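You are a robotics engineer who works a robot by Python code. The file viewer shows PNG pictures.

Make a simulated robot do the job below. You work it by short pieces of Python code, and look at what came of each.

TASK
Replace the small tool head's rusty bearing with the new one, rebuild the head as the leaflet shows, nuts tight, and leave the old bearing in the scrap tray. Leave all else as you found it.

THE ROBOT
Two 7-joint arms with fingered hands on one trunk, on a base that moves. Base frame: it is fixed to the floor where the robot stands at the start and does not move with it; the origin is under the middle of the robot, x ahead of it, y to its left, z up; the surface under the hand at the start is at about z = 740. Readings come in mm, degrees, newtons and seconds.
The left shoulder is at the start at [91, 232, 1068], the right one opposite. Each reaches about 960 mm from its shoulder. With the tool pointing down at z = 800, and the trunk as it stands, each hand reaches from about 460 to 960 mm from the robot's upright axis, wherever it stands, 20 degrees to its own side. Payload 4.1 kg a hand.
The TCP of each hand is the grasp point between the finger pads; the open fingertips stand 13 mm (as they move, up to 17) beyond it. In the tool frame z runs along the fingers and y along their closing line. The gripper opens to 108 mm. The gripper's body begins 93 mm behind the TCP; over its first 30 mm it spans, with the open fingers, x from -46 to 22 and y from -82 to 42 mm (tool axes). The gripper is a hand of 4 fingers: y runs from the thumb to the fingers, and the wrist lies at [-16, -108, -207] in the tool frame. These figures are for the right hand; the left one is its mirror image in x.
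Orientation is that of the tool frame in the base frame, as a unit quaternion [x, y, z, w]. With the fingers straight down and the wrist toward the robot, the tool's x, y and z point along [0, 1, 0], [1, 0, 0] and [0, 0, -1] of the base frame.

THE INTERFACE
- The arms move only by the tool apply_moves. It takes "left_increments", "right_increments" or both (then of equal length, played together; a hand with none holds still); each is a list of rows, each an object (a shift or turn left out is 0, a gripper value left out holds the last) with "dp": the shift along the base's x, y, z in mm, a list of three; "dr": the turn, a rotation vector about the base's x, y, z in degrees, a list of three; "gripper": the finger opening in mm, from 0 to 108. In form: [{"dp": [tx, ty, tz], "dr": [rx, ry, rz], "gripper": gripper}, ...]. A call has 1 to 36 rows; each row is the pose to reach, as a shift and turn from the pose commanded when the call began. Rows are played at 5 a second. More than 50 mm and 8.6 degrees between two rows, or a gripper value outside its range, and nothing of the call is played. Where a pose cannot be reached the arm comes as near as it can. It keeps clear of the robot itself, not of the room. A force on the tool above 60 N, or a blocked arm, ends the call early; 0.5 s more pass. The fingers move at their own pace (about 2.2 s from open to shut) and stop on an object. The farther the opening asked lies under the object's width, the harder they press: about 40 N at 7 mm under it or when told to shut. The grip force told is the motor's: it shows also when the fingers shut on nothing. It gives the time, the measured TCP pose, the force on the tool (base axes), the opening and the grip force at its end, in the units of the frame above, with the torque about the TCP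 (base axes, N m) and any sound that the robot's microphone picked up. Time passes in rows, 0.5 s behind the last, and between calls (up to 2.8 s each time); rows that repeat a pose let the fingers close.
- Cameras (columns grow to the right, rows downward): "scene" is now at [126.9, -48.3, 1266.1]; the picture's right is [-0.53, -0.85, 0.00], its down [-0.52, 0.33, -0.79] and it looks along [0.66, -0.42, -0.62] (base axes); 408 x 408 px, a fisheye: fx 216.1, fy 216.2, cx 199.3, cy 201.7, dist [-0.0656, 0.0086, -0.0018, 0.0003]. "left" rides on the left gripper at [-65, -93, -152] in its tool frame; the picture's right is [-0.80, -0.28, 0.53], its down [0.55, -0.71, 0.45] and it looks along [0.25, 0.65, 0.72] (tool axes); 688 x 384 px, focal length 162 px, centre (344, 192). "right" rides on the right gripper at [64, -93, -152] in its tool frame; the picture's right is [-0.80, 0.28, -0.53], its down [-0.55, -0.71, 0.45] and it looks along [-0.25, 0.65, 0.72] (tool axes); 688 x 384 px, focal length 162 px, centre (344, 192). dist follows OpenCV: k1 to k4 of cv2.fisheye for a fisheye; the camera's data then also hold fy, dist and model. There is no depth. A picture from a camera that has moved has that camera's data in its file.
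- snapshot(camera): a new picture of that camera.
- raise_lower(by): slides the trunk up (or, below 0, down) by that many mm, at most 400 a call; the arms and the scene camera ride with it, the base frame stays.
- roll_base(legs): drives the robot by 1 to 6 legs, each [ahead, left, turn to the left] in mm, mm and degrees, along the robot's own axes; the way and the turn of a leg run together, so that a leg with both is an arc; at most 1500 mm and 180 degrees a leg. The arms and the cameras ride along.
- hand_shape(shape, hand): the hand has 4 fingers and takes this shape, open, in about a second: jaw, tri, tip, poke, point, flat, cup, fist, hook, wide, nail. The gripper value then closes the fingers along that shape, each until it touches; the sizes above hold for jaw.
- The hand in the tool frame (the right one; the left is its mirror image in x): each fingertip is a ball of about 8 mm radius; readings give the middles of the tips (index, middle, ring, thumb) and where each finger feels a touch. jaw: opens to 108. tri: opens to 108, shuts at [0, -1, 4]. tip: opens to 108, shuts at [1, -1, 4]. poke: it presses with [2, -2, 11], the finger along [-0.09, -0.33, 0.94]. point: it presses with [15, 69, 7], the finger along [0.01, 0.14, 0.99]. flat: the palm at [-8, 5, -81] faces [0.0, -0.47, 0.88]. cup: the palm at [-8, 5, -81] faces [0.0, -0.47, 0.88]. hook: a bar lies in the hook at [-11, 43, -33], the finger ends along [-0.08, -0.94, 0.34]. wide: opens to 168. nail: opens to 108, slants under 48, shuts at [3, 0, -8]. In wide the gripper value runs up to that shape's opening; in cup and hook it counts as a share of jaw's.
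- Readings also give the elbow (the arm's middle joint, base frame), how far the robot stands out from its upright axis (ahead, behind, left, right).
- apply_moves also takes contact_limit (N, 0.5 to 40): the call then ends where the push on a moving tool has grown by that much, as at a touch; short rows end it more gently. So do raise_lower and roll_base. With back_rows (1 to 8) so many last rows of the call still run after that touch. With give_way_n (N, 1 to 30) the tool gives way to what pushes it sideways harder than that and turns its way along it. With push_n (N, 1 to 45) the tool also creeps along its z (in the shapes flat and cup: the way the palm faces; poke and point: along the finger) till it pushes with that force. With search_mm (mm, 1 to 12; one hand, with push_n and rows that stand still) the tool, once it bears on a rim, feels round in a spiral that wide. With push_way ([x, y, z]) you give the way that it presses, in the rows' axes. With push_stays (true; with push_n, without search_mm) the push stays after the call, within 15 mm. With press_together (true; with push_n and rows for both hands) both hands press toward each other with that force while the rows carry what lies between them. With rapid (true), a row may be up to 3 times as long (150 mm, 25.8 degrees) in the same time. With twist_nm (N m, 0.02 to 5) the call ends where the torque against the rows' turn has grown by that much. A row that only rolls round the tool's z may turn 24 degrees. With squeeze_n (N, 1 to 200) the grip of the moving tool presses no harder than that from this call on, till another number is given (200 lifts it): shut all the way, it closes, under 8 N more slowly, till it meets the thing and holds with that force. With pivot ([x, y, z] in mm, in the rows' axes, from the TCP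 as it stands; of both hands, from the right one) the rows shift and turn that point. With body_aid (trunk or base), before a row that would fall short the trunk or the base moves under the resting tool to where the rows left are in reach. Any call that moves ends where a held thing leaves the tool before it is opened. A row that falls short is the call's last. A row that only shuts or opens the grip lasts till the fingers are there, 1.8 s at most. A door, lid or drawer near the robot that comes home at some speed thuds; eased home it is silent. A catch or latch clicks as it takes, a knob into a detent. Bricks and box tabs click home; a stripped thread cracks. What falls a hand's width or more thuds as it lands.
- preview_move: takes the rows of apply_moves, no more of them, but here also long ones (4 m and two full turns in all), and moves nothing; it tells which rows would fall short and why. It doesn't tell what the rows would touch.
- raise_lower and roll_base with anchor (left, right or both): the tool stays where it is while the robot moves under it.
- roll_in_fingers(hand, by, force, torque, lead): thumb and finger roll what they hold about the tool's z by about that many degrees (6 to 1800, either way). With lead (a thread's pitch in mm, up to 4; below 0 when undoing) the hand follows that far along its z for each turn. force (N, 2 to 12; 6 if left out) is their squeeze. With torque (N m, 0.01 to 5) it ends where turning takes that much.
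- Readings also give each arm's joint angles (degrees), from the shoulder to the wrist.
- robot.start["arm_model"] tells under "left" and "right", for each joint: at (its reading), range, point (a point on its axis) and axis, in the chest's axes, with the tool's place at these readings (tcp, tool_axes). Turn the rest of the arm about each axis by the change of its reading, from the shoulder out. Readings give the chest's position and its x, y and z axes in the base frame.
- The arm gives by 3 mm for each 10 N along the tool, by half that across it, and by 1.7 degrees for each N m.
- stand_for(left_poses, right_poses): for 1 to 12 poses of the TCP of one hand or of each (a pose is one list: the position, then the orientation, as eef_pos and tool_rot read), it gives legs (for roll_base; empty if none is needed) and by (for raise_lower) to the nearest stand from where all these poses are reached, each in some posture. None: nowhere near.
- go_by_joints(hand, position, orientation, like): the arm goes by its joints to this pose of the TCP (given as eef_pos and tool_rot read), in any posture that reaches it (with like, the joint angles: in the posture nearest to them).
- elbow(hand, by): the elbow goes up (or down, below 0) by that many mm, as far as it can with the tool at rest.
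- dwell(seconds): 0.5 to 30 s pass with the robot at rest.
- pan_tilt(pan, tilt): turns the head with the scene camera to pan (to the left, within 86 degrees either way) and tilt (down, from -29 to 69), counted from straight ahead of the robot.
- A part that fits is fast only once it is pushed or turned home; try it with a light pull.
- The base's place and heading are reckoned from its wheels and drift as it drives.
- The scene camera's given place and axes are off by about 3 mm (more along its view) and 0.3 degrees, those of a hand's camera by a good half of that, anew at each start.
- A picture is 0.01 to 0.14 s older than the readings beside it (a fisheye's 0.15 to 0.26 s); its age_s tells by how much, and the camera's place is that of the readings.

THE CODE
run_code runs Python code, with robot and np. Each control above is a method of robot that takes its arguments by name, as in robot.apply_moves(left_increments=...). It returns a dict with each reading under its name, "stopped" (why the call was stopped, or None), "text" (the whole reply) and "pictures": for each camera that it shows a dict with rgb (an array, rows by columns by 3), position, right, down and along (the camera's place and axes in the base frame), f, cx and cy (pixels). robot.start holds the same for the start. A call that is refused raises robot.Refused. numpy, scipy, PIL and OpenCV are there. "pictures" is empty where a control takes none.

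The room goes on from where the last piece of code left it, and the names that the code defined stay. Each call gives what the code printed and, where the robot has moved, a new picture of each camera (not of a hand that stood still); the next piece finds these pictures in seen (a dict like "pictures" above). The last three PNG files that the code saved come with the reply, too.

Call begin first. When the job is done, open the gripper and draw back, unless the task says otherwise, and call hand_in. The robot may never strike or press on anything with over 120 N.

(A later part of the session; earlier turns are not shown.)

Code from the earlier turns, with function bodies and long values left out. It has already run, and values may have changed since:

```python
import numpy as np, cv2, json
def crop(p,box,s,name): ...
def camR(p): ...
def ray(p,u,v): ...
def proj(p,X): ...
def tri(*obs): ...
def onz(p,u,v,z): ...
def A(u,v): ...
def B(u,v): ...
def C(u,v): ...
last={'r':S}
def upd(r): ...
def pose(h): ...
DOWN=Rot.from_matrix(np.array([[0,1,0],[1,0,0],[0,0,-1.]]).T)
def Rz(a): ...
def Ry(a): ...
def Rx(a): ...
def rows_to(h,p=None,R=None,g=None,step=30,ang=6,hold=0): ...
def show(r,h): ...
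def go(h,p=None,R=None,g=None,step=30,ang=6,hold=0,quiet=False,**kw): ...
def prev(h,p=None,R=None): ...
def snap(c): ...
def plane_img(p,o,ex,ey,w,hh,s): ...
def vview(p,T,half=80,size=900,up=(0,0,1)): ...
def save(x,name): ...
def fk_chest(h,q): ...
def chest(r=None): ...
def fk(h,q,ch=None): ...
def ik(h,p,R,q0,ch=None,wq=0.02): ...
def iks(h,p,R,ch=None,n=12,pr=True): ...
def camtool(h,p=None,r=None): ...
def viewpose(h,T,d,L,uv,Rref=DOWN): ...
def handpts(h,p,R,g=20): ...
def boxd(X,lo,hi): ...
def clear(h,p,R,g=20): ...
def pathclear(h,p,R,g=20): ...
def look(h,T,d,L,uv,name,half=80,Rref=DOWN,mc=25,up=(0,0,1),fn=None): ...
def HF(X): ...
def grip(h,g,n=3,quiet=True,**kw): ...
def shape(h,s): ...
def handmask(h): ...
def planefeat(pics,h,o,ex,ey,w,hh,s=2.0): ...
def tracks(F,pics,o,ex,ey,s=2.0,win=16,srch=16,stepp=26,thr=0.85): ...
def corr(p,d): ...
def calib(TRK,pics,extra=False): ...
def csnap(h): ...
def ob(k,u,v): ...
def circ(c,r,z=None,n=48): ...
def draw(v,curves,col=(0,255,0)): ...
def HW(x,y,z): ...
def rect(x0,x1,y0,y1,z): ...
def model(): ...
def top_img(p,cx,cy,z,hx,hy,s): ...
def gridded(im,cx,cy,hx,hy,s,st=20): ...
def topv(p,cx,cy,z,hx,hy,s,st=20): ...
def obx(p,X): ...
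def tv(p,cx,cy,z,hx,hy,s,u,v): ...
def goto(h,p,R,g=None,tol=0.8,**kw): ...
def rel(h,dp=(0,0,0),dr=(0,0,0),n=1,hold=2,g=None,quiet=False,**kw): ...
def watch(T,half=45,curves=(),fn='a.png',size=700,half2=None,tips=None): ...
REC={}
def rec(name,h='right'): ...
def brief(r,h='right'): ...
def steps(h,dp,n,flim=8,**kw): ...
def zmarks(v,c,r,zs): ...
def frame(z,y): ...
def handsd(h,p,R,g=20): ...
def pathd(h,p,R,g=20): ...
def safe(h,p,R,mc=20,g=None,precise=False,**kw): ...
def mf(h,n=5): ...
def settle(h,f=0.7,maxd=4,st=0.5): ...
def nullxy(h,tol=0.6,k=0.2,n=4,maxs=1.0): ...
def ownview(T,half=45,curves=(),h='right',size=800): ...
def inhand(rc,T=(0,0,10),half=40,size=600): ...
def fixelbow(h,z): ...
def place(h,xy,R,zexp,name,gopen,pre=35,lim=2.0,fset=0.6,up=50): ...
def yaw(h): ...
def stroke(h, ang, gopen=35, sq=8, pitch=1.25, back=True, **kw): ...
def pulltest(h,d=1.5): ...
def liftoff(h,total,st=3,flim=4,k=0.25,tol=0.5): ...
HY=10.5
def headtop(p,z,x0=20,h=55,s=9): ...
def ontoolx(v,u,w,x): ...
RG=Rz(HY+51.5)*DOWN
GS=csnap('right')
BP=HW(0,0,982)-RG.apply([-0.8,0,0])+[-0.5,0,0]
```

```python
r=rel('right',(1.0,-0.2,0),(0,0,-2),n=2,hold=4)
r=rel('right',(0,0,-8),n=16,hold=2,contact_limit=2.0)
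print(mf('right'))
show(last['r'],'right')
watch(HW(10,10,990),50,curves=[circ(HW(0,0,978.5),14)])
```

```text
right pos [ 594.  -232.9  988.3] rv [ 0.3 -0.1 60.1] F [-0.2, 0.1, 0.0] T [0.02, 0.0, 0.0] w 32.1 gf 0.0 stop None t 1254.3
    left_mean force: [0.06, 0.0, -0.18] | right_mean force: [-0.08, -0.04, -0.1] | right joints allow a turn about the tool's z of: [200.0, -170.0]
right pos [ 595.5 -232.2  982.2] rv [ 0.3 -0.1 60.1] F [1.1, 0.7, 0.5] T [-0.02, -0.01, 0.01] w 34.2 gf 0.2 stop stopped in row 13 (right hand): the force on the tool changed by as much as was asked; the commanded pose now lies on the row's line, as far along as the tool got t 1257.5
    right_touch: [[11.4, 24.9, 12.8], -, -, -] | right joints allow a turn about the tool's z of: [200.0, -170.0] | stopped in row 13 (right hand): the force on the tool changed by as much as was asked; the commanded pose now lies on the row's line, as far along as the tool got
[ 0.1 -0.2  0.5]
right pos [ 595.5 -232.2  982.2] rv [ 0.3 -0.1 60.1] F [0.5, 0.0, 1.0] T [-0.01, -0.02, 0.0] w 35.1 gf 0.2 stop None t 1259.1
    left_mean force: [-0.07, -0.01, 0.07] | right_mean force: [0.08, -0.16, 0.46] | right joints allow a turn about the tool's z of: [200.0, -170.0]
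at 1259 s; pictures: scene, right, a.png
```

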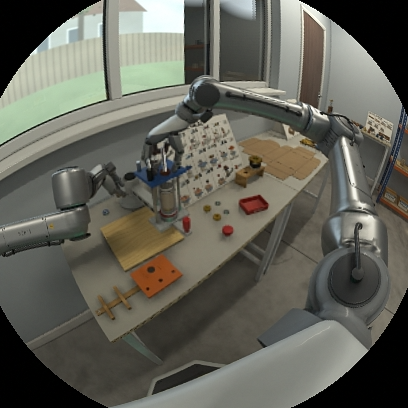

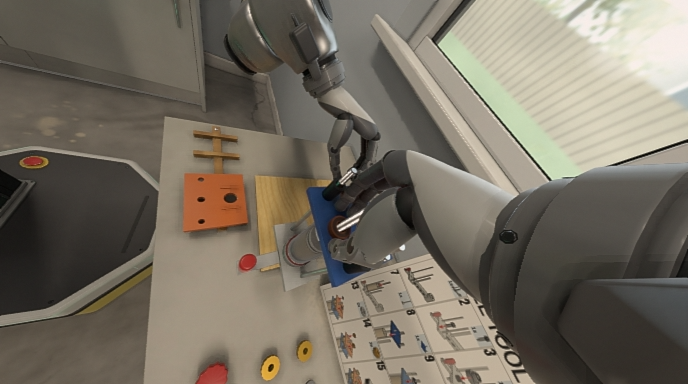

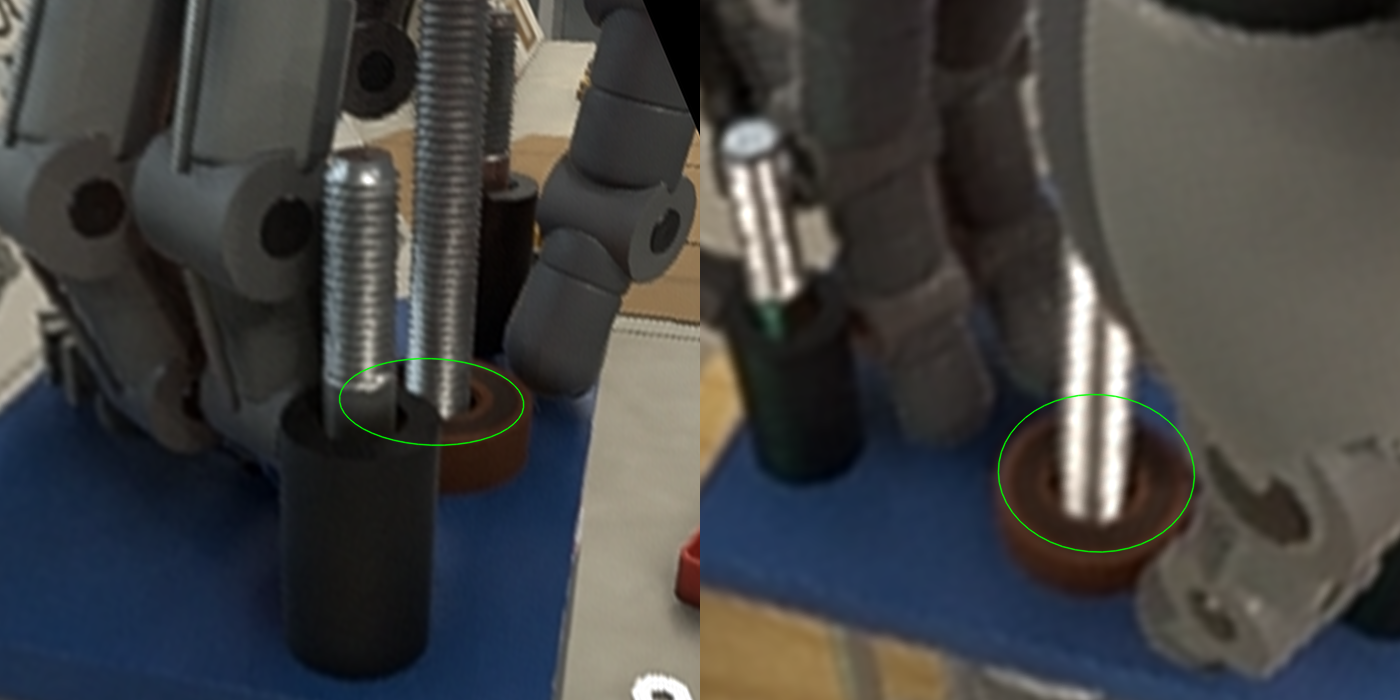

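```python
r=rel('right',(-0.5,-0.6,0.0),quiet=True)
r=grip('right',0,n=8,quiet=False,squeeze_n=7)
print(r['right_fingertips'])
rec('brg_seat')
r=steps('right',(0,0,1),4,flim=7)
show(r,'right')
watch(HW(5,5,985),40,curves=[circ(HW(0,0,978.5),14)])
```

```text
right pos [ 594.6 -233.9  982.9] rv [ 0.3 -0.1 60.1] F [-0.2, -0.4, -0.2] T [-0.03, 0.0, -0.02] w 20.0 gf 6.5 stop None t 1262.7
    left_mean force: [0.05, -0.16, -0.07] | right_mean force: [-0.01, 0.18, 0.35] | right_touch: [[7.3, 11.7, 4.1], [-7.9, 11.4, 4.1], -, [-1.7, -13.5, 3.6]] | right joints allow a turn about the tool's z of: [200.0, -170.0]
[[10.4, 15.0, 3.3], [-9.0, 18.6, 4.2], [-26.8, -4.2, -71.2], [-1.1, -19.5, 2.7]]
[ 594.  -234.6  982.2] F [-0.38, 0.08, 0.26] T [0.02, -0.01, 0.01] w 19.5 gf 6.8  
[ 594.7 -233.5  984.7] F [-0.24, 0.95, 1.22] T [-0.04, 0.0, 0.01] w 18.1 gf 6.8  
[ 593.8 -232.8  985.6] F [-0.24, 1.55, 2.52] T [-0.01, 0.01, -0.02] w 19.2 gf 4.8  
[ 594.6 -233.7  988.4] F [0.9, 1.44, 2.6] T [-0.04, 0.05, -0.04] w 17.1 gf 7.1  
right pos [ 594.6 -233.7  988.4] rv [ 0.2  0.  60.1] F [0.8, 3.1, 3.2] T [-0.04, 0.05, -0.04] w 17.1 gf 7.1 stop None t 1267.9
    left_mean force: [0.06, 0.01, -0.09] | right_mean force: [0.9, 1.44, 2.6] | right_touch: [[7.1, 8.9, 4.9], [-8.1, 10.6, 5.7], -, [-1.2, -13.1, 9.9]] | right joints allow a turn about the tool's z of: [200.0, -170.0]
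at 1268 s; pictures: scene, right, a.png
```

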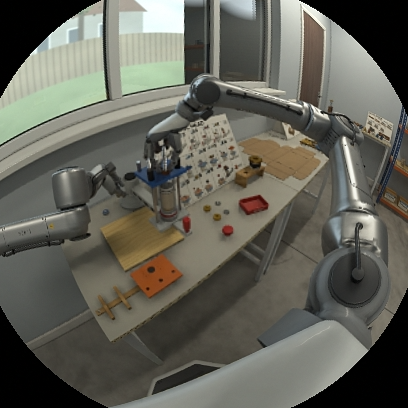

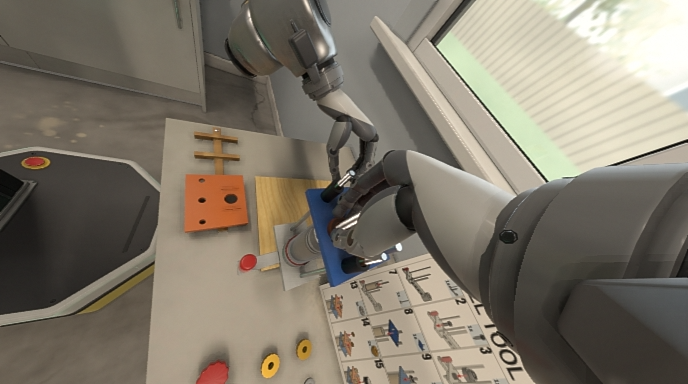

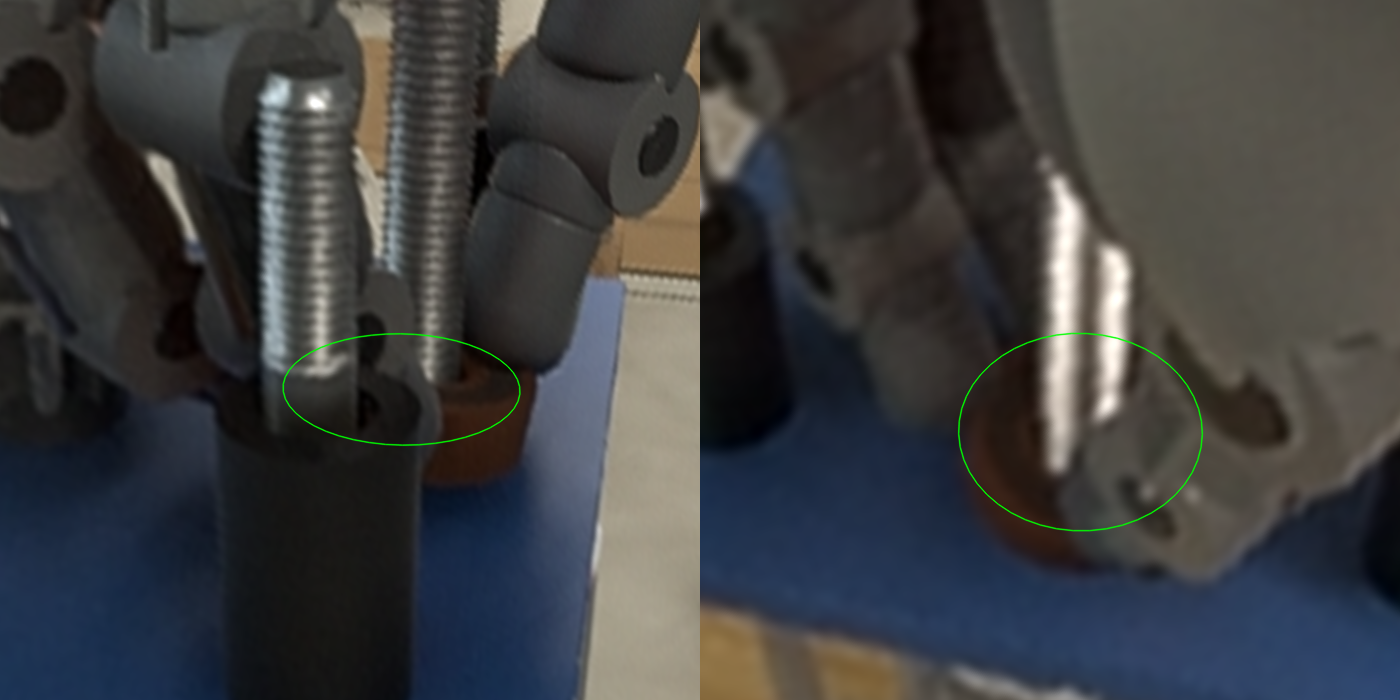

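```python
r=grip('right',33,n=4,quiet=False)
RB=Rz(HY+49.5)*DOWN*Rx(-4)
goto('right',[594.7,-233.5,987],RB,ang=2,contact_limit=3)
r=upd(robot.apply_moves(right_increments=[{'dp':[0,0,0]}]*8,push_n=2.5)); show(r,'right')
watch(HW(5,5,985),40,curves=[circ(HW(0,0,978.5),14)])
```

```text
right pos [ 594.6 -233.3  986.4] rv [ 0.3 -0.1 60.1] F [-0.4, -1.0, 0.4] T [0.01, -0.01, 0.03] w 31.2 gf 0.0 stop None t 1269.8
    left_mean force: [0.09, 0.14, 0.02] | right_mean force: [0.14, 0.81, 1.41] | right joints allow a turn about the tool's z of: [200.0, -170.0]
right pos [ 595.  -234.3  987.3] rv [ 2.1 -3.5 60.1] F [0.7, 0.0, -0.4] T [-0.01, 0.02, 0.0] w 31.2 gf 0.0 stop None t 1272.4
    left_mean force: [0.53, 0.09, 0.29] | right_mean force: [-0.39, -0.11, 0.23] | right joints allow a turn about the tool's z of: [200.0, -170.0]
right pos [ 595.1 -234.1  982.2] rv [ 2.1 -3.3 60.1] F [-0.9, -0.6, 1.3] T [-0.01, 0.01, 0.0] w 34.1 gf 0.0 stop None t 1274.3
    left_mean force: [-0.07, -0.07, 0.04] | right_mean force: [-0.1, -0.51, 1.91] | right_touch: [-, -, -, [2.6, -27.6, 12.9]] | right joints allow a turn about the tool's z of: [200.0, -170.0]
at 1274 s; pictures: scene, right, a.png
```

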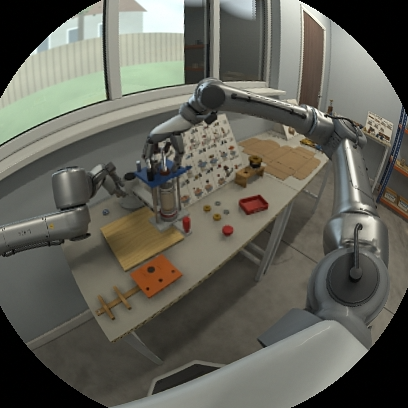

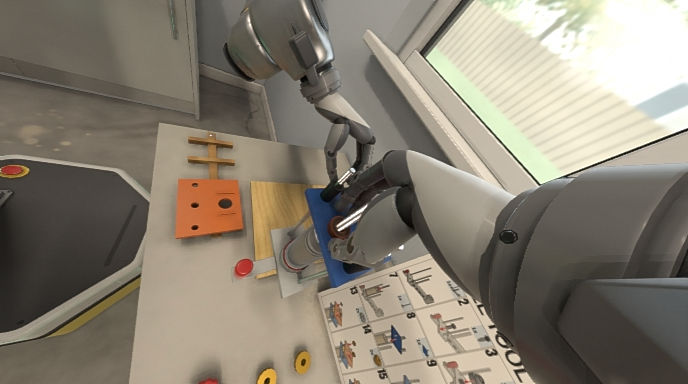

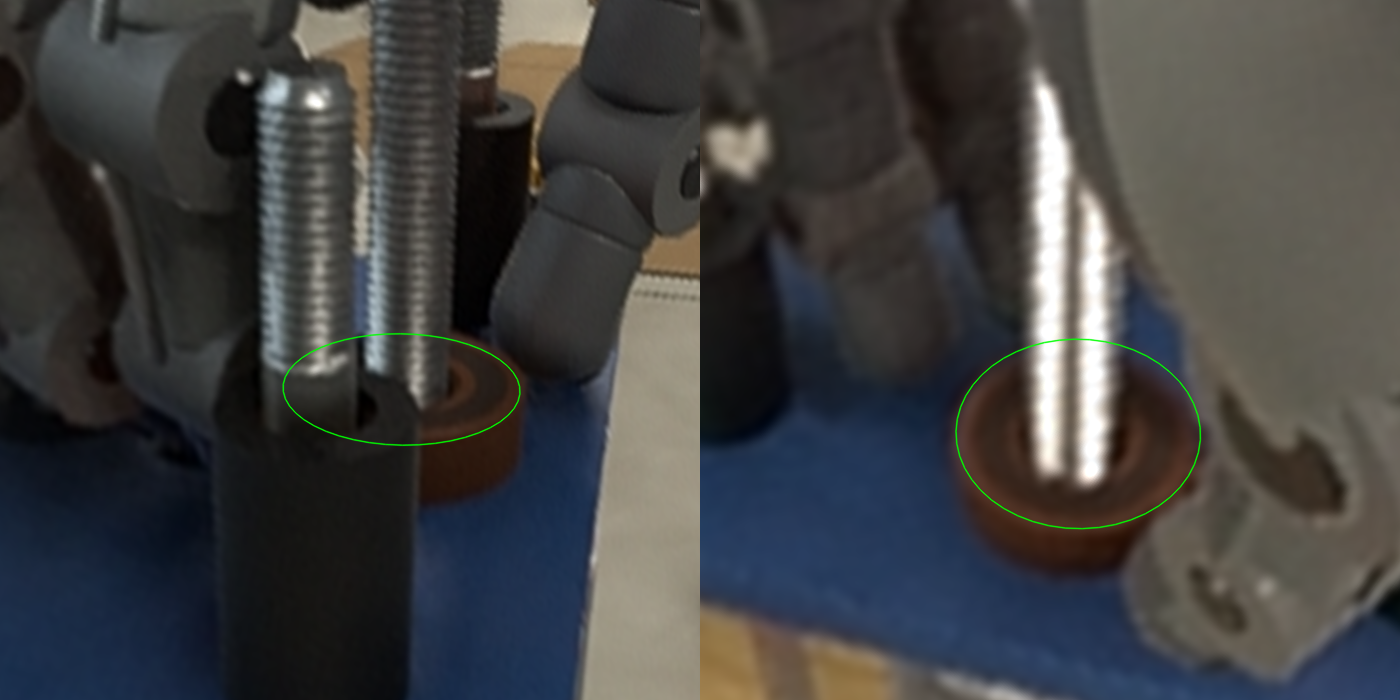

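```python
r=upd(robot.apply_moves(right_increments=[{'gripper':0}]*14,push_n=4,squeeze_n=4)); show(r,'right')
print(r['right_fingertips'])
rec('brg_seat')
for i in range(6):
    r=rel('right',(0,0,1),hold=3,quiet=True); brief(r); print('    ',r.get('right_touch'))
watch(HW(5,5,985),40,curves=[circ(HW(0,0,978.5),14)])
```

```text
right pos [ 595.  -234.2  982.6] rv [ 2.1 -3.3 60.1] F [-0.2, 1.0, 3.8] T [0.0, 0.05, -0.03] w 16.7 gf 3.6 stop None t 1277.9
    left_mean force: [-0.09, 0.07, -0.13] | right_mean force: [-0.16, -0.12, 3.74] | right_touch: [[7.9, 10.1, 6.7], [-8.5, 10.8, 5.6], -, [-0.7, -16.9, 6.9]] | right joints allow a turn about the tool's z of: [200.0, -170.0]
[[9.3, 13.1, 5.4], [-9.2, 15.6, 2.8], [-27.7, -5.9, -67.2], [-1.6, -20.2, 3.4]]
[ 595.  -234.2  982.6] F [-0.59, 0.31, 3.44] T [-0.01, 0.02, 0.0] w 16.7 gf 4.1  
     [[7.9, 9.9, 6.0], [-8.2, 11.3, 5.9], None, [-0.9, -17.1, 6.9]]
[ 595.7 -232.4  982.8] F [0.18, -0.32, 1.08] T [-0.02, 0.02, 0.0] w 17.2 gf 3.0  
     [[8.3, 9.2, 7.2], [-8.2, 10.7, 6.3], None, [-1.8, -15.5, 4.8]]
[ 594.  -233.5  983.5] F [1.05, 0.57, 0.8] T [0.02, 0.0, 0.0] w 17.5 gf 3.5  
     [[8.4, 8.6, 7.0], [-8.4, 11.2, 7.2], None, [-2.8, -14.7, 4.8]]
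[ 594.2 -233.4  987. ] F [0.06, -0.31, 1.83] T [0.0, 0.0, 0.03] w 16.7 gf 4.7  
     [[7.7, 9.4, 9.2], [-6.6, 11.3, 10.2], None, [-1.3, -14.8, 7.2]]
[ 595.2 -233.5  987.2] F [-0.08, -0.23, 3.05] T [-0.08, 0.04, 0.0] w 13.3 gf 3.7  
     [[8.7, 8.5, 10.1], [-5.0, 12.5, 11.7], None, [-0.7, -14.9, 9.0]]
[ 595.5 -233.9  987.5] F [-0.06, 0.73, 1.06] T [-0.04, -0.02, 0.03] w 13.3 gf 3.2  
     [None, [-4.7, 10.1, 11.9], None, [-0.7, -14.7, 10.0]]
at 1284 s; pictures: scene, right, a.png
```

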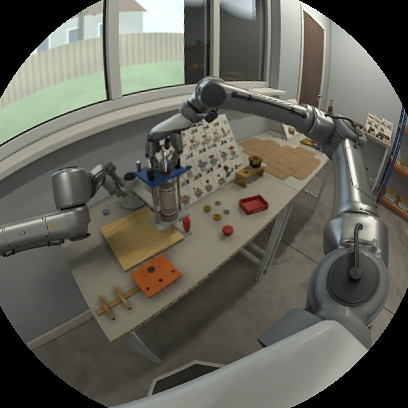

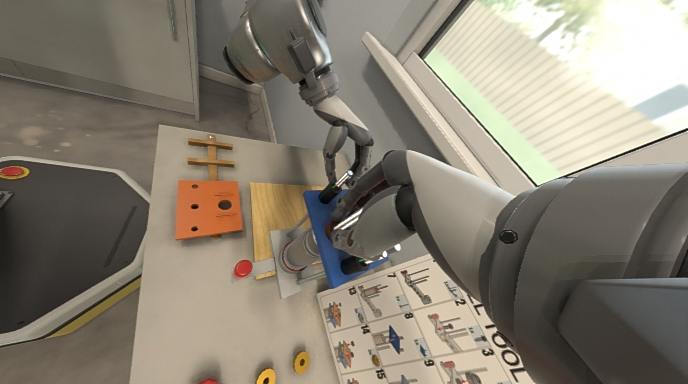

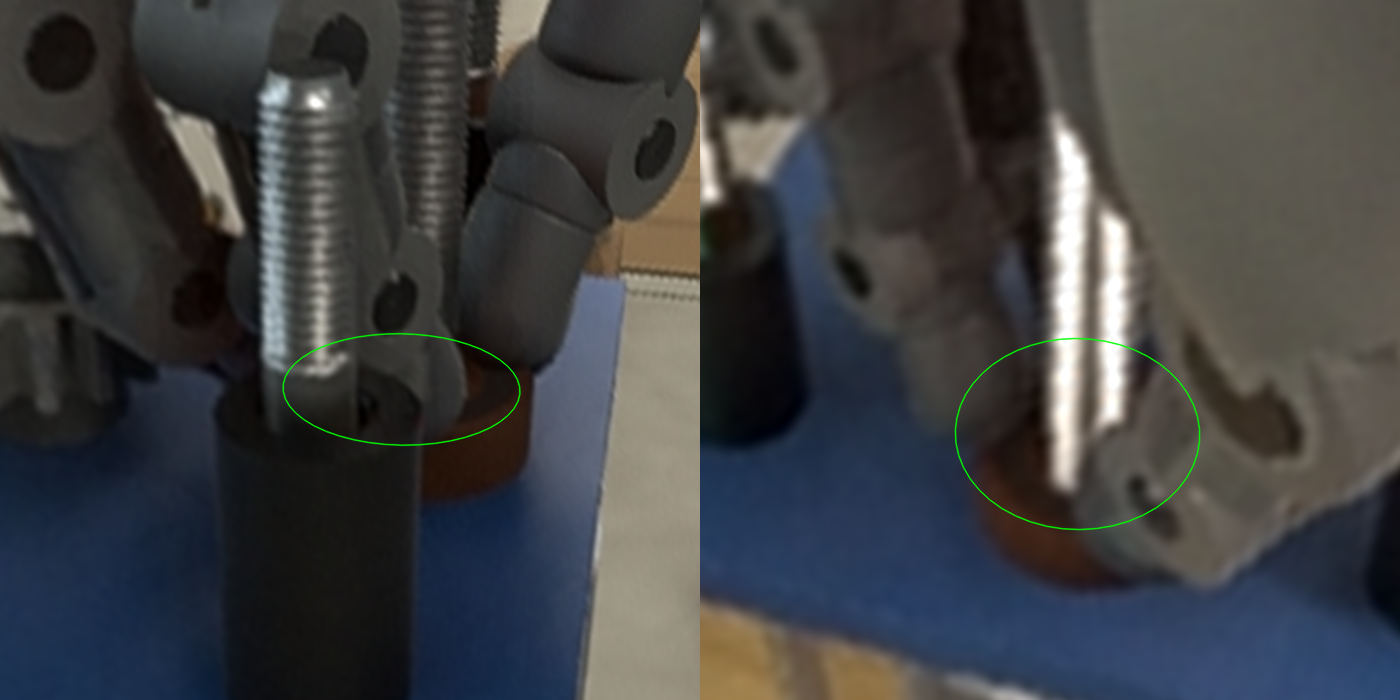

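```python
r=grip('right',31,n=4,quiet=True)
r=rel('right',(0,0,25),n=8,contact_limit=3)
r=rel('right',(0,0,85),n=6)
def RN(psi,tilt=11): return Rz(HY+psi)*DOWN*Ry(tilt)
print('up dir in tool',RN(0).inv().apply([0,0,1]))
c0,Rc=chest()
for dz in (0,80,160,-80):
    for psi in (-120,-130):
        q=np.array([108.0,66.3,-72.9,123.0,84.9,-103.4,106.3])
        for ps in np.linspace(-40,psi,6):
            q,e,m=ik('right',HW(0,0,971),RN(ps),q,ch=(c0+[0,0,dz],Rc),wq=0.05)
        print(dz,psi,q,round(e,1),round(m),fk('right',q,(c0+[0,0,dz],Rc))[2][3])
v=vview(csnap('left'),HW(0,0,975),25,800); save(draw(v,[circ(HW(0,0,z),13) for z in (969.4,977.4)]),'a.png')
```

```text
right pos [ 594.8 -233.  1013.6] rv [ 2.1 -3.5 60.1] F [-0.5, -0.6, 0.5] T [-0.02, 0.01, -0.01] w 31.8 gf 0.1 stop None t 1287.5
    left_mean force: [-0.19, -0.12, 0.03] | right_mean force: [-0.12, -0.12, 0.61] | right joints allow a turn about the tool's z of: [210.0, -170.0]
right pos [ 596.8 -233.5 1099.4] rv [ 2.2 -3.4 60.1] F [0.3, -0.1, 0.1] T [0.03, 0.0, -0.02] w 31.8 gf 0.0 stop None t 1289.3
    left_mean force: [-0.17, 0.36, -0.11] | right_mean force: [-0.47, 0.06, 0.21] | right joints allow a turn about the tool's z of: [210.0, -110.0]
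up dir in tool [ 0.2  0.  -1. ]
0 -120 [ 139.5   39.1 -136.5  108.9  122.6  -80.2  172. ] 0.0 0 [ 338.8 -266.2 1360.4]
0 -130 [ 141.    32.4 -142.6  102.7  133.8  -79.2  172. ] 0.0 0 [ 339.9 -222.8 1362.2]
80 -120 [ 137.5   27.6 -147.   110.   126.7  -64.1  172. ] 2.1 0 [ 361.8 -198.9 1419.9]
80 -130 [ 135.6   26.  -147.   103.2  135.5  -69.5  172. ] 6.7 0 [ 371.8 -191.6 1408.3]
160 -120 [  81.3   51.5  -79.6  108.4   84.3 -115.   172. ] 48.5 0 [ 423.2 -427.1 1228.8]
160 -130 [ 126.8   23.2 -147.   100.   134.4  -65.7  172. ] 19.0 0 [ 410.8 -188.1 1436.5]
-80 -120 [ 139.6   46.7 -125.7  104.3  121.1  -95.7  169.4] 0.0 3 [ 323.7 -310.7 1283.8]
-80 -130 [ 141.5   41.1 -131.9   98.4  129.8  -95.1  172. ] 0.0 0 [ 324.8 -274.8 1290.9]
at 1289 s; pictures: scene, right, a.png
```

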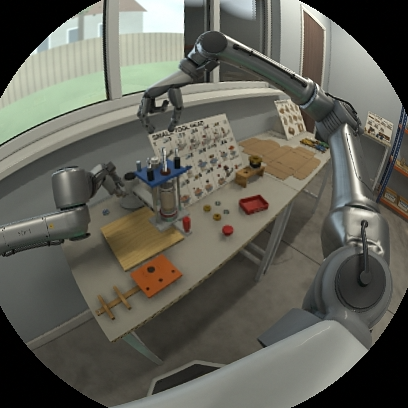

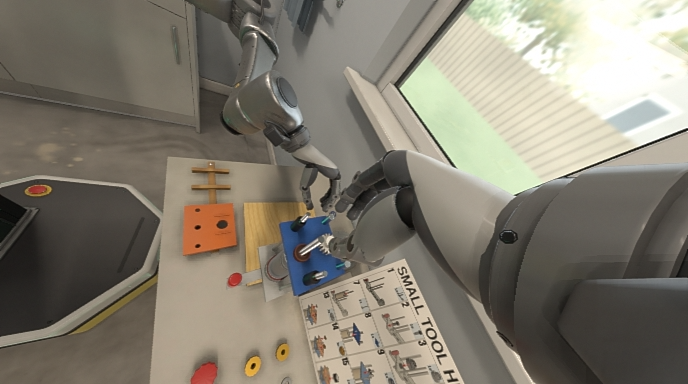

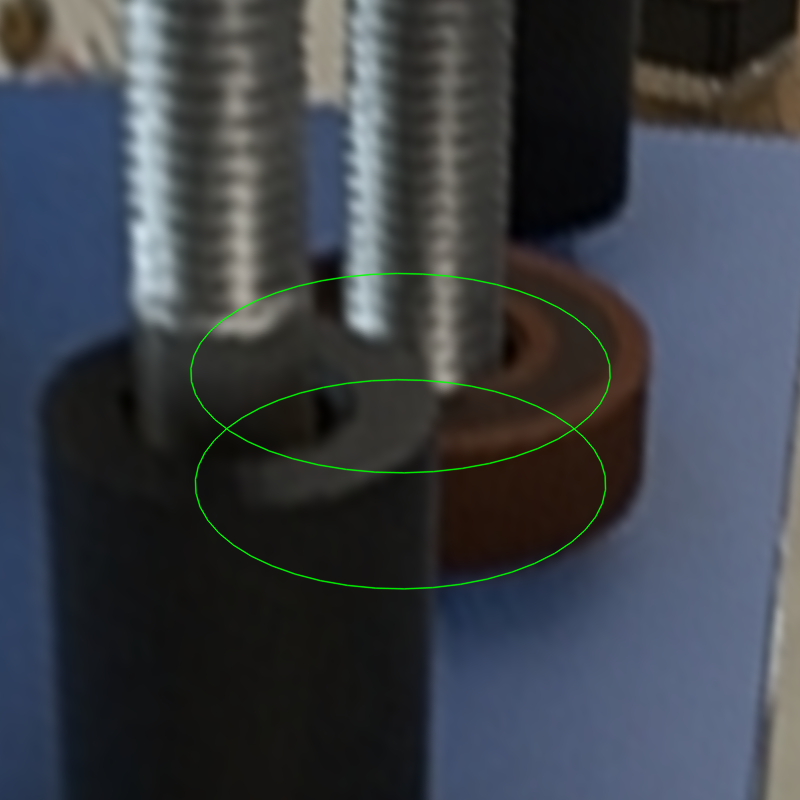

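```python
for psi in (-120,-130):
    for dz in (0,-100,100):
        print(psi,dz); iks('right',HW(0,0,971),RN(psi),ch=(c0+[0,0,dz],Rc),n=14)
shape('right','nail'); r=grip('right',37,n=5); print(r['right_gripper_width'],r['right_fingertips'])
```

```text
-120 0
[ 123.5   49.5 -119.3   87.9  -73.7   99.8  -21.2] margin 15 elbow [ 380.1 -349.4 1289.6]
[ 139.5   39.1 -136.5  108.9  122.6  -80.2  172. ] margin 0 elbow [ 338.8 -266.2 1360.4]
-120 -100
[ 133.1   49.7 -122.3   81.1  -69.3  106.1  -31.1] margin 9 elbow [ 344.5 -337.6 1235.6]
[ 147.4  -17.9  135.    97.7   27.9   71.7 -104. ] margin 5 elbow [ 277.2   44.6 1167.8]
[ 141.    46.8 -125.6  102.6  121.9  -97.5  167.5] margin 4 elbow [ 316.9 -309.3 1269.6]
[  90.8  -23.    52.7   80.3 -103.8 -115.    63.8] margin 0 elbow [400.9  -6.6 913.6]
-120 100
[ 112.7   47.1 -116.9   90.2  -79.7   94.6  -13.4] margin 20 elbow [ 415.7 -352.1 1331.1]
[ 111.6   49.5 -110.5  113.7  101.8  -96.5 -170.8] margin 1 elbow [ 410.9 -366.8 1328.7]
-130 0
[ 122.9   47.4 -121.3   83.4  -68.4  102.2  -15.5] margin 13 elbow [ 387.4 -338.4 1285.6]
[ 119.9   50.5 -107.8  105.7  114.8 -105.4 -171.1] margin 1 elbow [ 386.3 -357.8 1276.2]
[ 141.    32.4 -142.6  102.7  133.8  -79.2  172. ] margin 0 elbow [ 339.9 -222.8 1362.2]
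-130 -100
[ 132.5   47.3 -124.9   76.6  -64.2  108.9  -25.1] margin 6 elbow [ 353.1 -324.  1232.4]
[143.9 -17.3 132.2  92.7  26.5  80.  -95.2] margin 6 elbow [ 294.7   37.4 1159.3]
[ 141.6   42.5 -129.7   96.8  129.2  -98.6  171.5] margin 1 elbow [ 321.9 -282.4 1272. ]
-130 100
[ 112.2   45.4 -118.3   85.7  -74.1   96.7   -8.1] margin 18 elbow [ 421.3 -343.5 1326. ]
[ 110.7   48.  -109.3  108.8  107.8  -98.7 -165.1] margin 7 elbow [ 417.1 -358.7 1323. ]
[134.6 -21.3 147.  103.1  33.6  58.8 -84.8] margin 0 elbow [ 326.1   46.8 1297.2]
37.3 [[0.5, 25.9, -8.3], [-8.6, -4.8, -50.1], [-26.4, -8.4, -60.2], [-1.4, -27.4, -9.1]]
at 1293 s; pictures: scene, right
```

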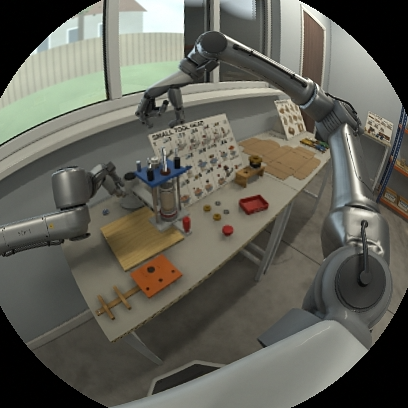

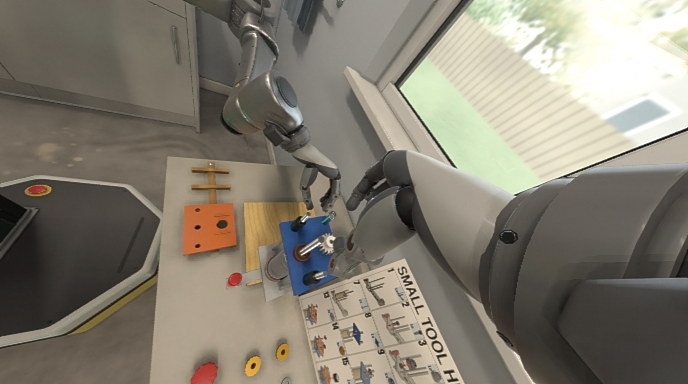

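```python
grip('right',30,n=4)
RB=RN(52,10)*Rx(-3)
BC=np.array([594.8,-233.2,975.0])   # bearing centre at pinch height
BP=BC-RB.apply([0.5,0,-1.0])
goto('right',BP+[0,0,110],RB,ang=4)
goto('right',BP+[0,0,62],RB,step=8,contact_limit=2.5)
watch(HW(10,0,1040),55,fn='a.png')
r=rel('right',(0,0,-42),n=21,hold=3,contact_limit=2.0)
watch(HW(15,5,1000),50,curves=[circ(BC+[0,0,2.4],14)],fn='b.png')
print(BP)
```

```text
right pos [ 594.7 -233.9 1083.9] rv [10.9  3.2 62.3] F [0.2, 0.2, -1.3] T [0.0, -0.01, 0.02] w 29.4 gf 0.0 stop None t 1297.0
    left_mean force: [0.35, -0.16, -0.1] | right_mean force: [0.31, -0.25, -0.1] | right joints allow a turn about the tool's z of: [200.0, -70.0]
right pos [ 595.1 -233.2 1033.4] rv [10.8  2.8 61.8] F [0.5, 0.1, 0.9] T [0.01, 0.02, 0.0] w 29.4 gf 0.0 stop None t 1301.1
    left_mean force: [0.15, -0.16, -0.14] | right_mean force: [-0.52, 0.09, -0.46] | right joints allow a turn about the tool's z of: [210.0, -80.0]
right pos [ 595.5 -232.7  994.2] rv [10.8  2.8 61.8] F [-0.3, 0.6, -0.1] T [0.01, 0.0, -0.01] w 29.4 gf 0.0 stop None t 1306.1
    left_mean force: [-0.25, 0.04, -0.16] | right_mean force: [0.14, -0.21, -0.2] | right joints allow a turn about the tool's z of: [210.0, -150.0]
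[ 595.1 -233.3  973.9]
at 1306 s; pictures: scene, right, a.png, b.png
```

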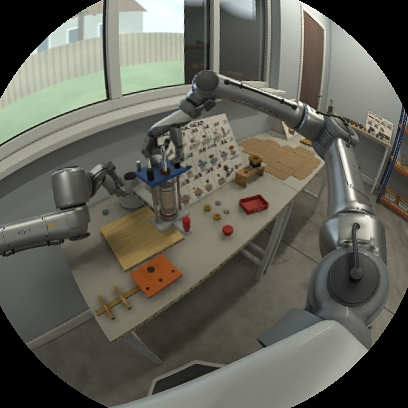

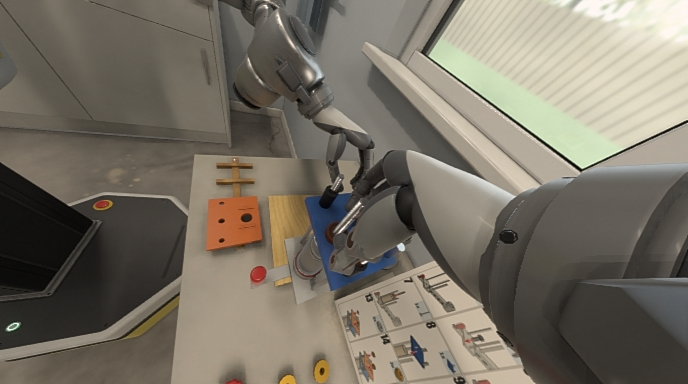

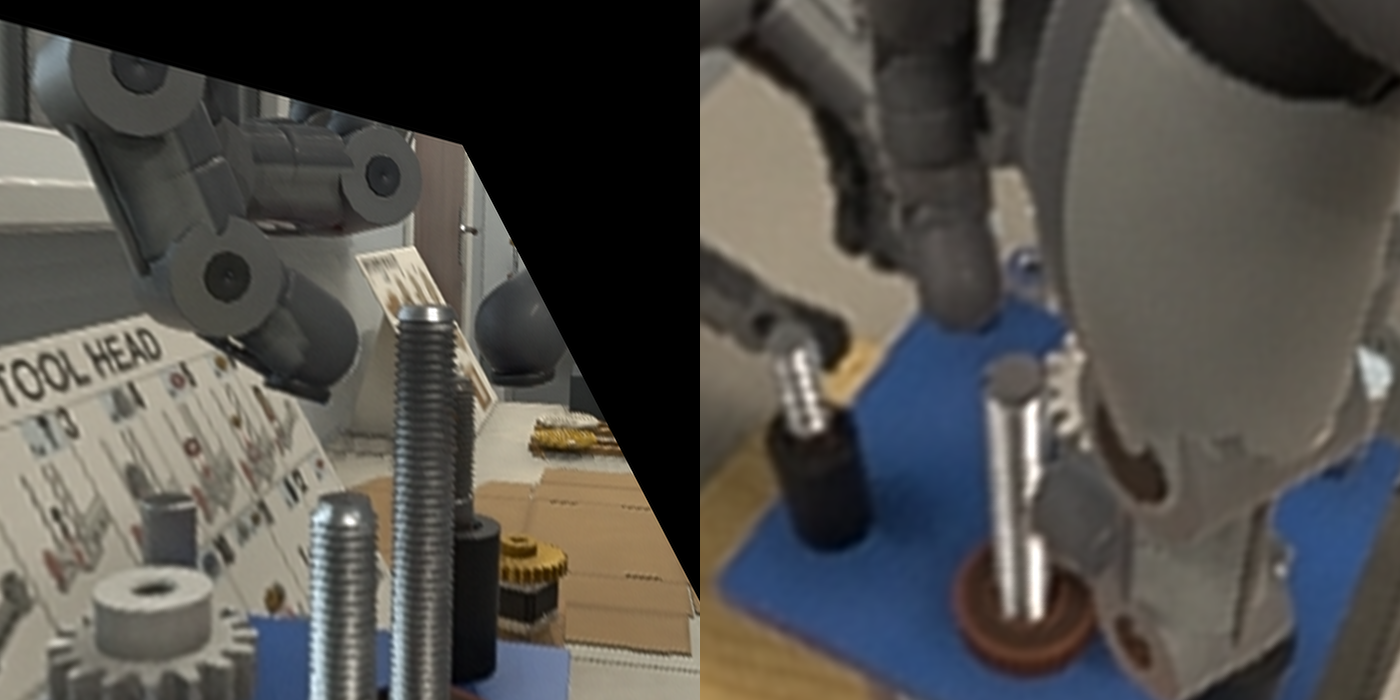

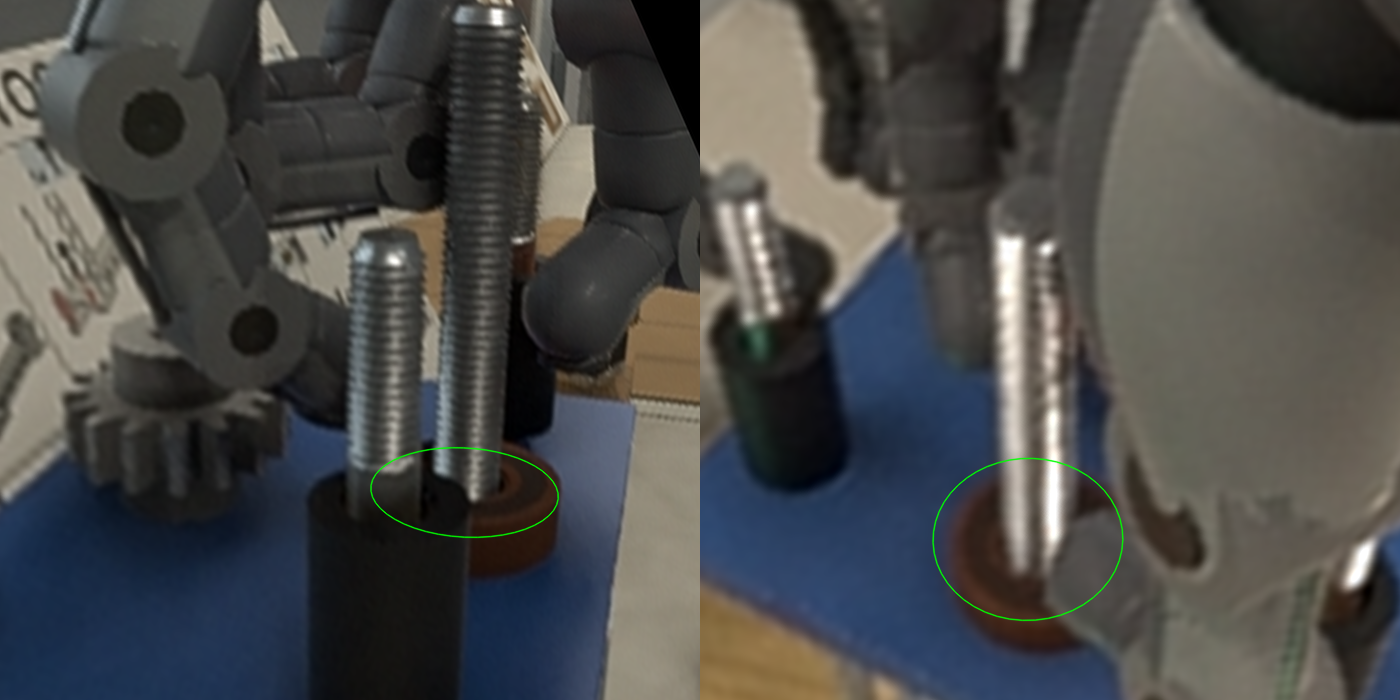

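```python
r=rel('right',(-1.4,-2.0,0),quiet=True)
r=rel('right',(0,0,-22),n=22,hold=2,contact_limit=2.0)
print(mf('right')); show(last['r'],'right')
watch(HW(15,5,990),50,curves=[circ(BC+[0,0,2.4],14)])
```

```text
right pos [ 594.5 -233.8  972.5] rv [10.7  2.7 62.1] F [-0.3, 0.3, 0.8] T [-0.04, 0.01, -0.02] w 29.4 gf 0.1 stop None t 1312.0
    left_mean force: [0.06, 0.36, 0.09] | right_mean force: [0.13, -0.07, 0.73] | right joints allow a turn about the tool's z of: [210.0, -150.0]
[0.1 0.1 0.6]
right pos [ 594.5 -233.9  972.5] rv [10.7  2.8 61.9] F [0.1, 0.3, -0.3] T [0.04, 0.0, -0.02] w 29.3 gf 0.1 stop None t 1313.2
    left_mean force: [-0.09, -0.23, 0.06] | right_mean force: [0.14, 0.07, 0.61] | right_touch: [-, -, [-33.2, 26.1, -29.8], -] | right joints allow a turn about the tool's z of: [210.0, -150.0]
at 1313 s; pictures: scene, right, a.png
```

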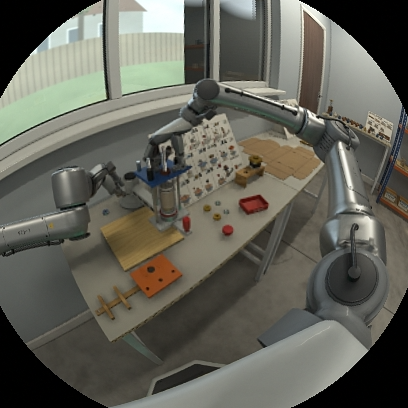

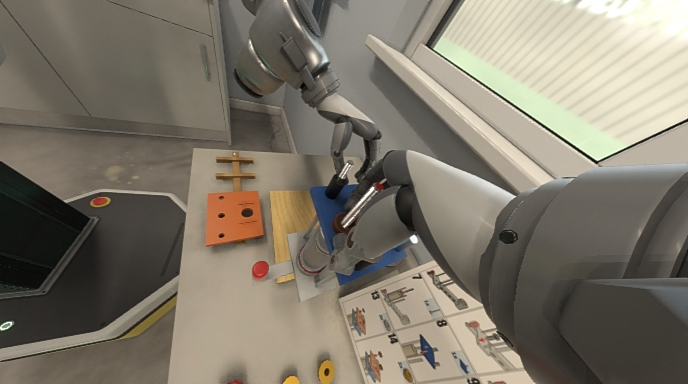

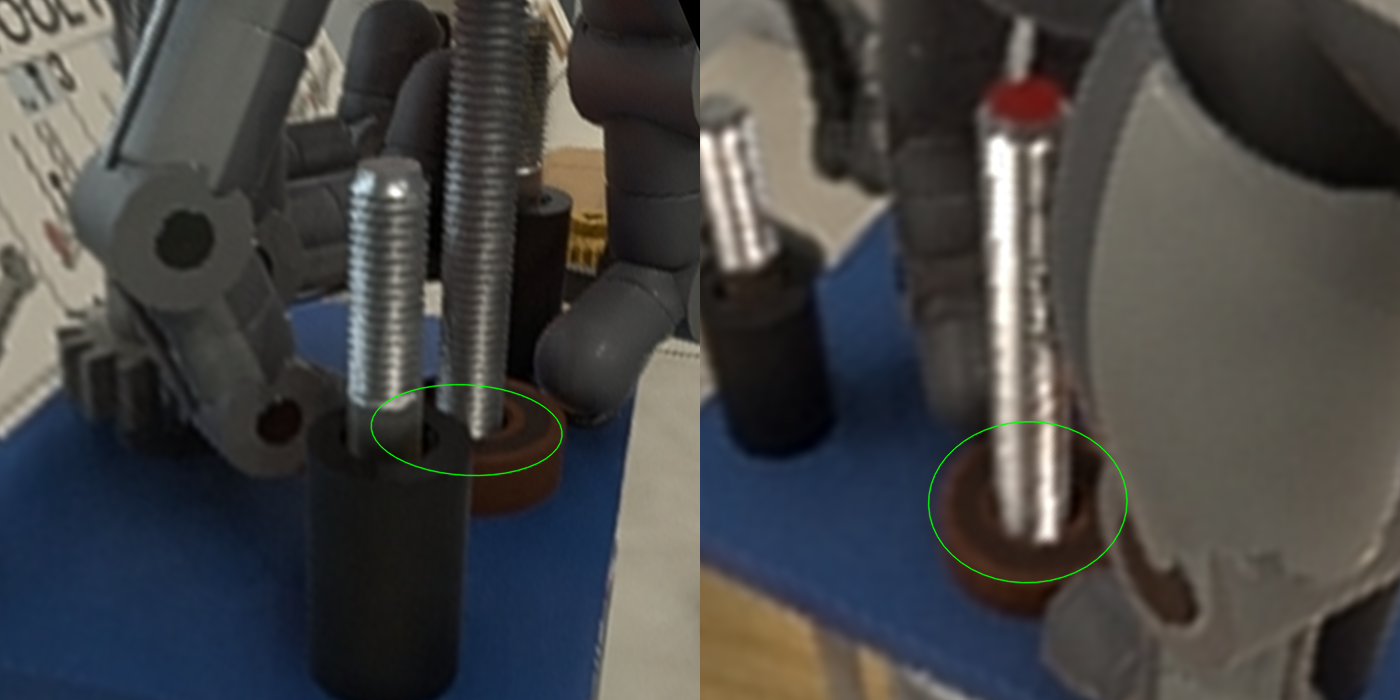

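```python
r=grip('right',0,n=10,quiet=False,squeeze_n=5)
print(r['right_fingertips'])
rec('brg_seat')
for i in range(6):
    r=rel('right',(0,0,1.5),hold=3,quiet=True); brief(r); print('    ',r.get('right_touch'))
watch(HW(5,5,985),40,curves=[circ(BC+[0,0,2.4],14)])
```

```text
right pos [ 594.  -233.6  974.8] rv [10.7  2.7 61.9] F [0.3, 0.3, 4.2] T [0.03, -0.05, -0.03] w 21.5 gf 5.2 stop None t 1315.8
    left_mean force: [-0.03, 0.03, 0.08] | right_mean force: [0.32, -0.1, 2.35] | right_touch: [[0.6, 14.6, -1.2], -, -, [-2.3, -12.9, -3.2]] | right joints allow a turn about the tool's z of: [210.0, -150.0]
[[2.1, 18.8, -8.0], [-8.6, -3.3, -60.8], [-27.5, -5.8, -68.6], [1.6, -18.7, -9.3]]
[ 593.1 -234.8  974.8] F [0.17, -0.08, 1.64] T [0.01, 0.0, 0.03] w 21.2 gf 2.9  
     [[1.3, 14.9, -1.6], None, None, [-3.2, -12.2, -1.1]]
[ 593.4 -235.2  975.1] F [0.06, 0.25, 1.26] T [0.04, 0.0, 0.0] w 21.7 gf 3.1  
     [[1.1, 15.3, -0.7], None, None, [-3.5, -12.2, -2.2]]
[ 593.9 -234.9  977.4] F [0.06, 0.33, -0.68] T [0.01, 0.0, 0.01] w 21.7 gf 2.8  
     [[1.3, 15.2, -0.1], None, None, [-2.8, -12.0, -0.8]]
[ 594.1 -234.8  978.5] F [0.11, 0.06, -0.61] T [0.01, -0.02, 0.04] w 21.7 gf 3.3  
     [[0.4, 15.0, 0.2], None, None, [-2.4, -12.4, -0.8]]
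[ 593.3 -234.4  978.3] F [-0.16, -0.23, -0.18] T [0.01, 0.01, 0.0] w 21.7 gf 2.8  
     [[-0.6, 15.3, 0.5], None, None, [-3.5, -12.0, -1.5]]
[ 594.2 -233.9  980. ] F [0.08, 0.1, -0.3] T [0.0, 0.02, 0.01] w 21.6 gf 3.1  
     [[-0.3, 14.1, 0.7], None, None, [-2.6, -12.2, -2.0]]
at 1322 s; pictures: scene, right, a.png
```

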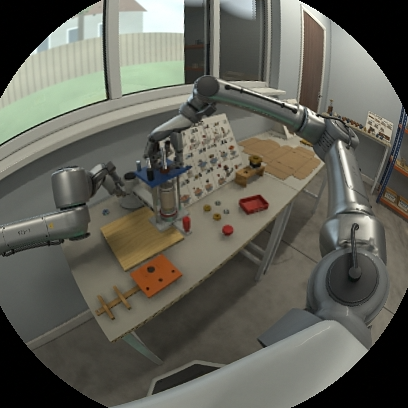

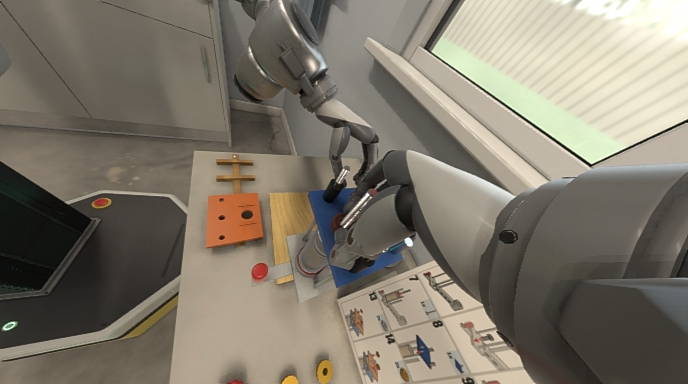

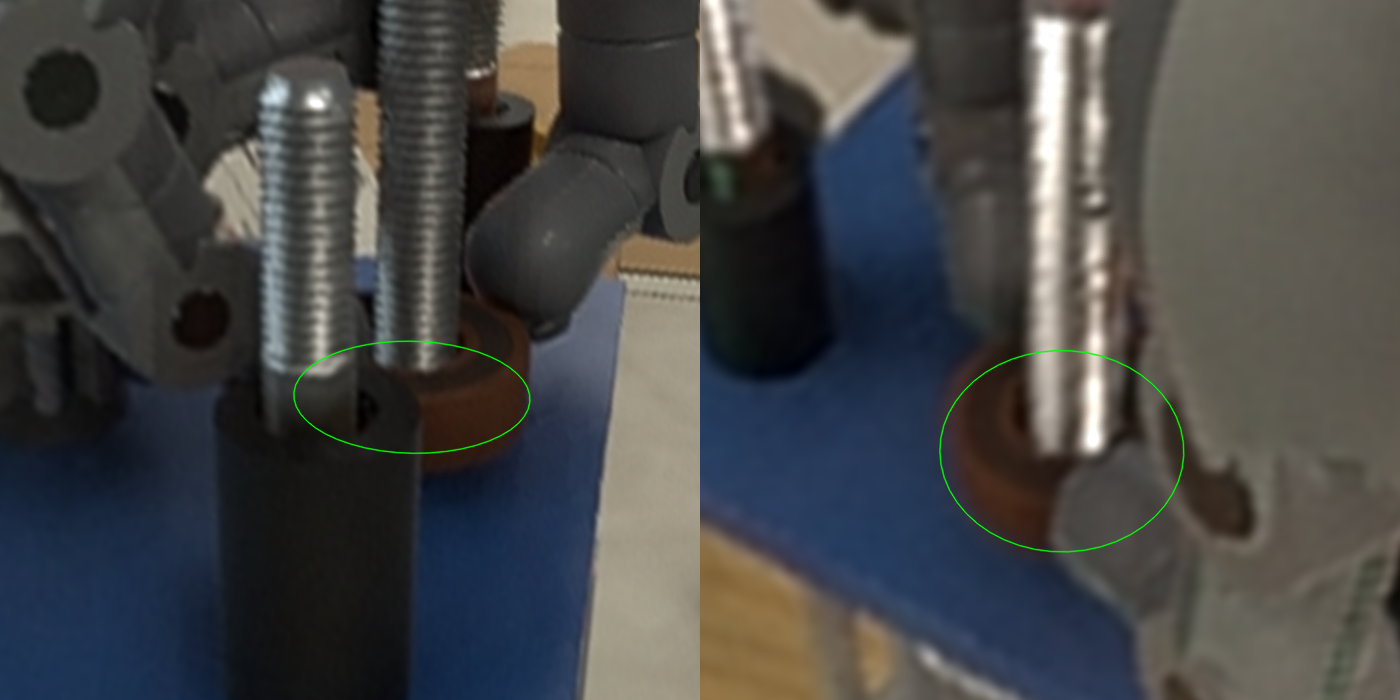

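```python
r=liftoff('right',24,st=3,flim=4)
print(r.get('right_touch'))
watch(HW(0,0,1005),40,fn='a.png')
r=liftoff('right',28,st=4,flim=4)
print(r.get('right_touch'))
watch(HW(0,0,1030),40,fn='b.png')
```

```text
[ 594.6 -234.3  984.3] F [0.01, 0.14, 0.17] T [0.0, -0.03, -0.03] w 21.2 gf 3.0  
[ 594.3 -235.9  986.6] F [-0.01, -0.17, -0.43] T [-0.01, 0.01, 0.0] w 21.2 gf 3.2  
[ 595.3 -235.1  991.3] F [-0.09, 0.19, -0.01] T [0.03, -0.02, -0.03] w 20.5 gf 3.2  
[ 594.6 -235.5  992.5] F [0.06, -0.2, -0.56] T [0.01, 0.01, 0.0] w 20.5 gf 2.7  
[ 594.  -235.4  996.5] F [0.58, 0.56, -0.34] T [0.03, 0.0, 0.03] w 20.5 gf 2.6  
[ 593.6 -234.6  998.4] F [0.34, 0.23, -0.45] T [0.02, 0.01, 0.02] w 20.5 gf 2.4  
[ 594.7 -234.3 1001.3] F [0.03, 0.06, -0.35] T [0.01, 0.02, 0.01] w 20.5 gf 2.8  
[ 592.7 -235.3 1005.1] F [0.05, -0.01, -0.27] T [0.0, 0.03, 0.04] w 20.5 gf 3.5  
[[-1.4, 14.9, 0.3], None, None, [-2.8, -13.6, -2.2]]
[ 593.7 -235.6 1008.8] F [-0.09, 0.11, -0.24] T [-0.01, -0.01, 0.02] w 20.5 gf 3.4  
[ 594.3 -234.5 1012.5] F [0.15, -0.18, -0.13] T [0.02, -0.01, -0.01] w 18.4 gf 2.9  
[ 592.7 -234.1 1016.2] F [0.28, 0.18, -0.27] T [0.0, 0.0, 0.01] w 18.4 gf 3.1  
[ 592.6 -235.4 1020. ] F [-0.27, -0.2, -0.08] T [-0.01, 0.01, 0.02] w 18.4 gf 3.7  
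[ 594.7 -235.  1023.9] F [-0.09, 0.02, -0.19] T [-0.01, 0.0, 0.01] w 18.4 gf 3.4  
[ 594.9 -235.5 1026.8] F [-0.08, 0.3, -0.4] T [0.0, 0.0, 0.03] w 18.4 gf 2.3  
[ 592.7 -235.  1033.3] F [-0.23, 0.26, -0.31] T [-0.01, -0.03, 0.01] w 18.1 gf 2.8  
[[-1.1, 13.8, 0.0], None, None, [-2.7, -12.6, -0.4]]
at 1344 s; pictures: scene, right, a.png, b.png
```

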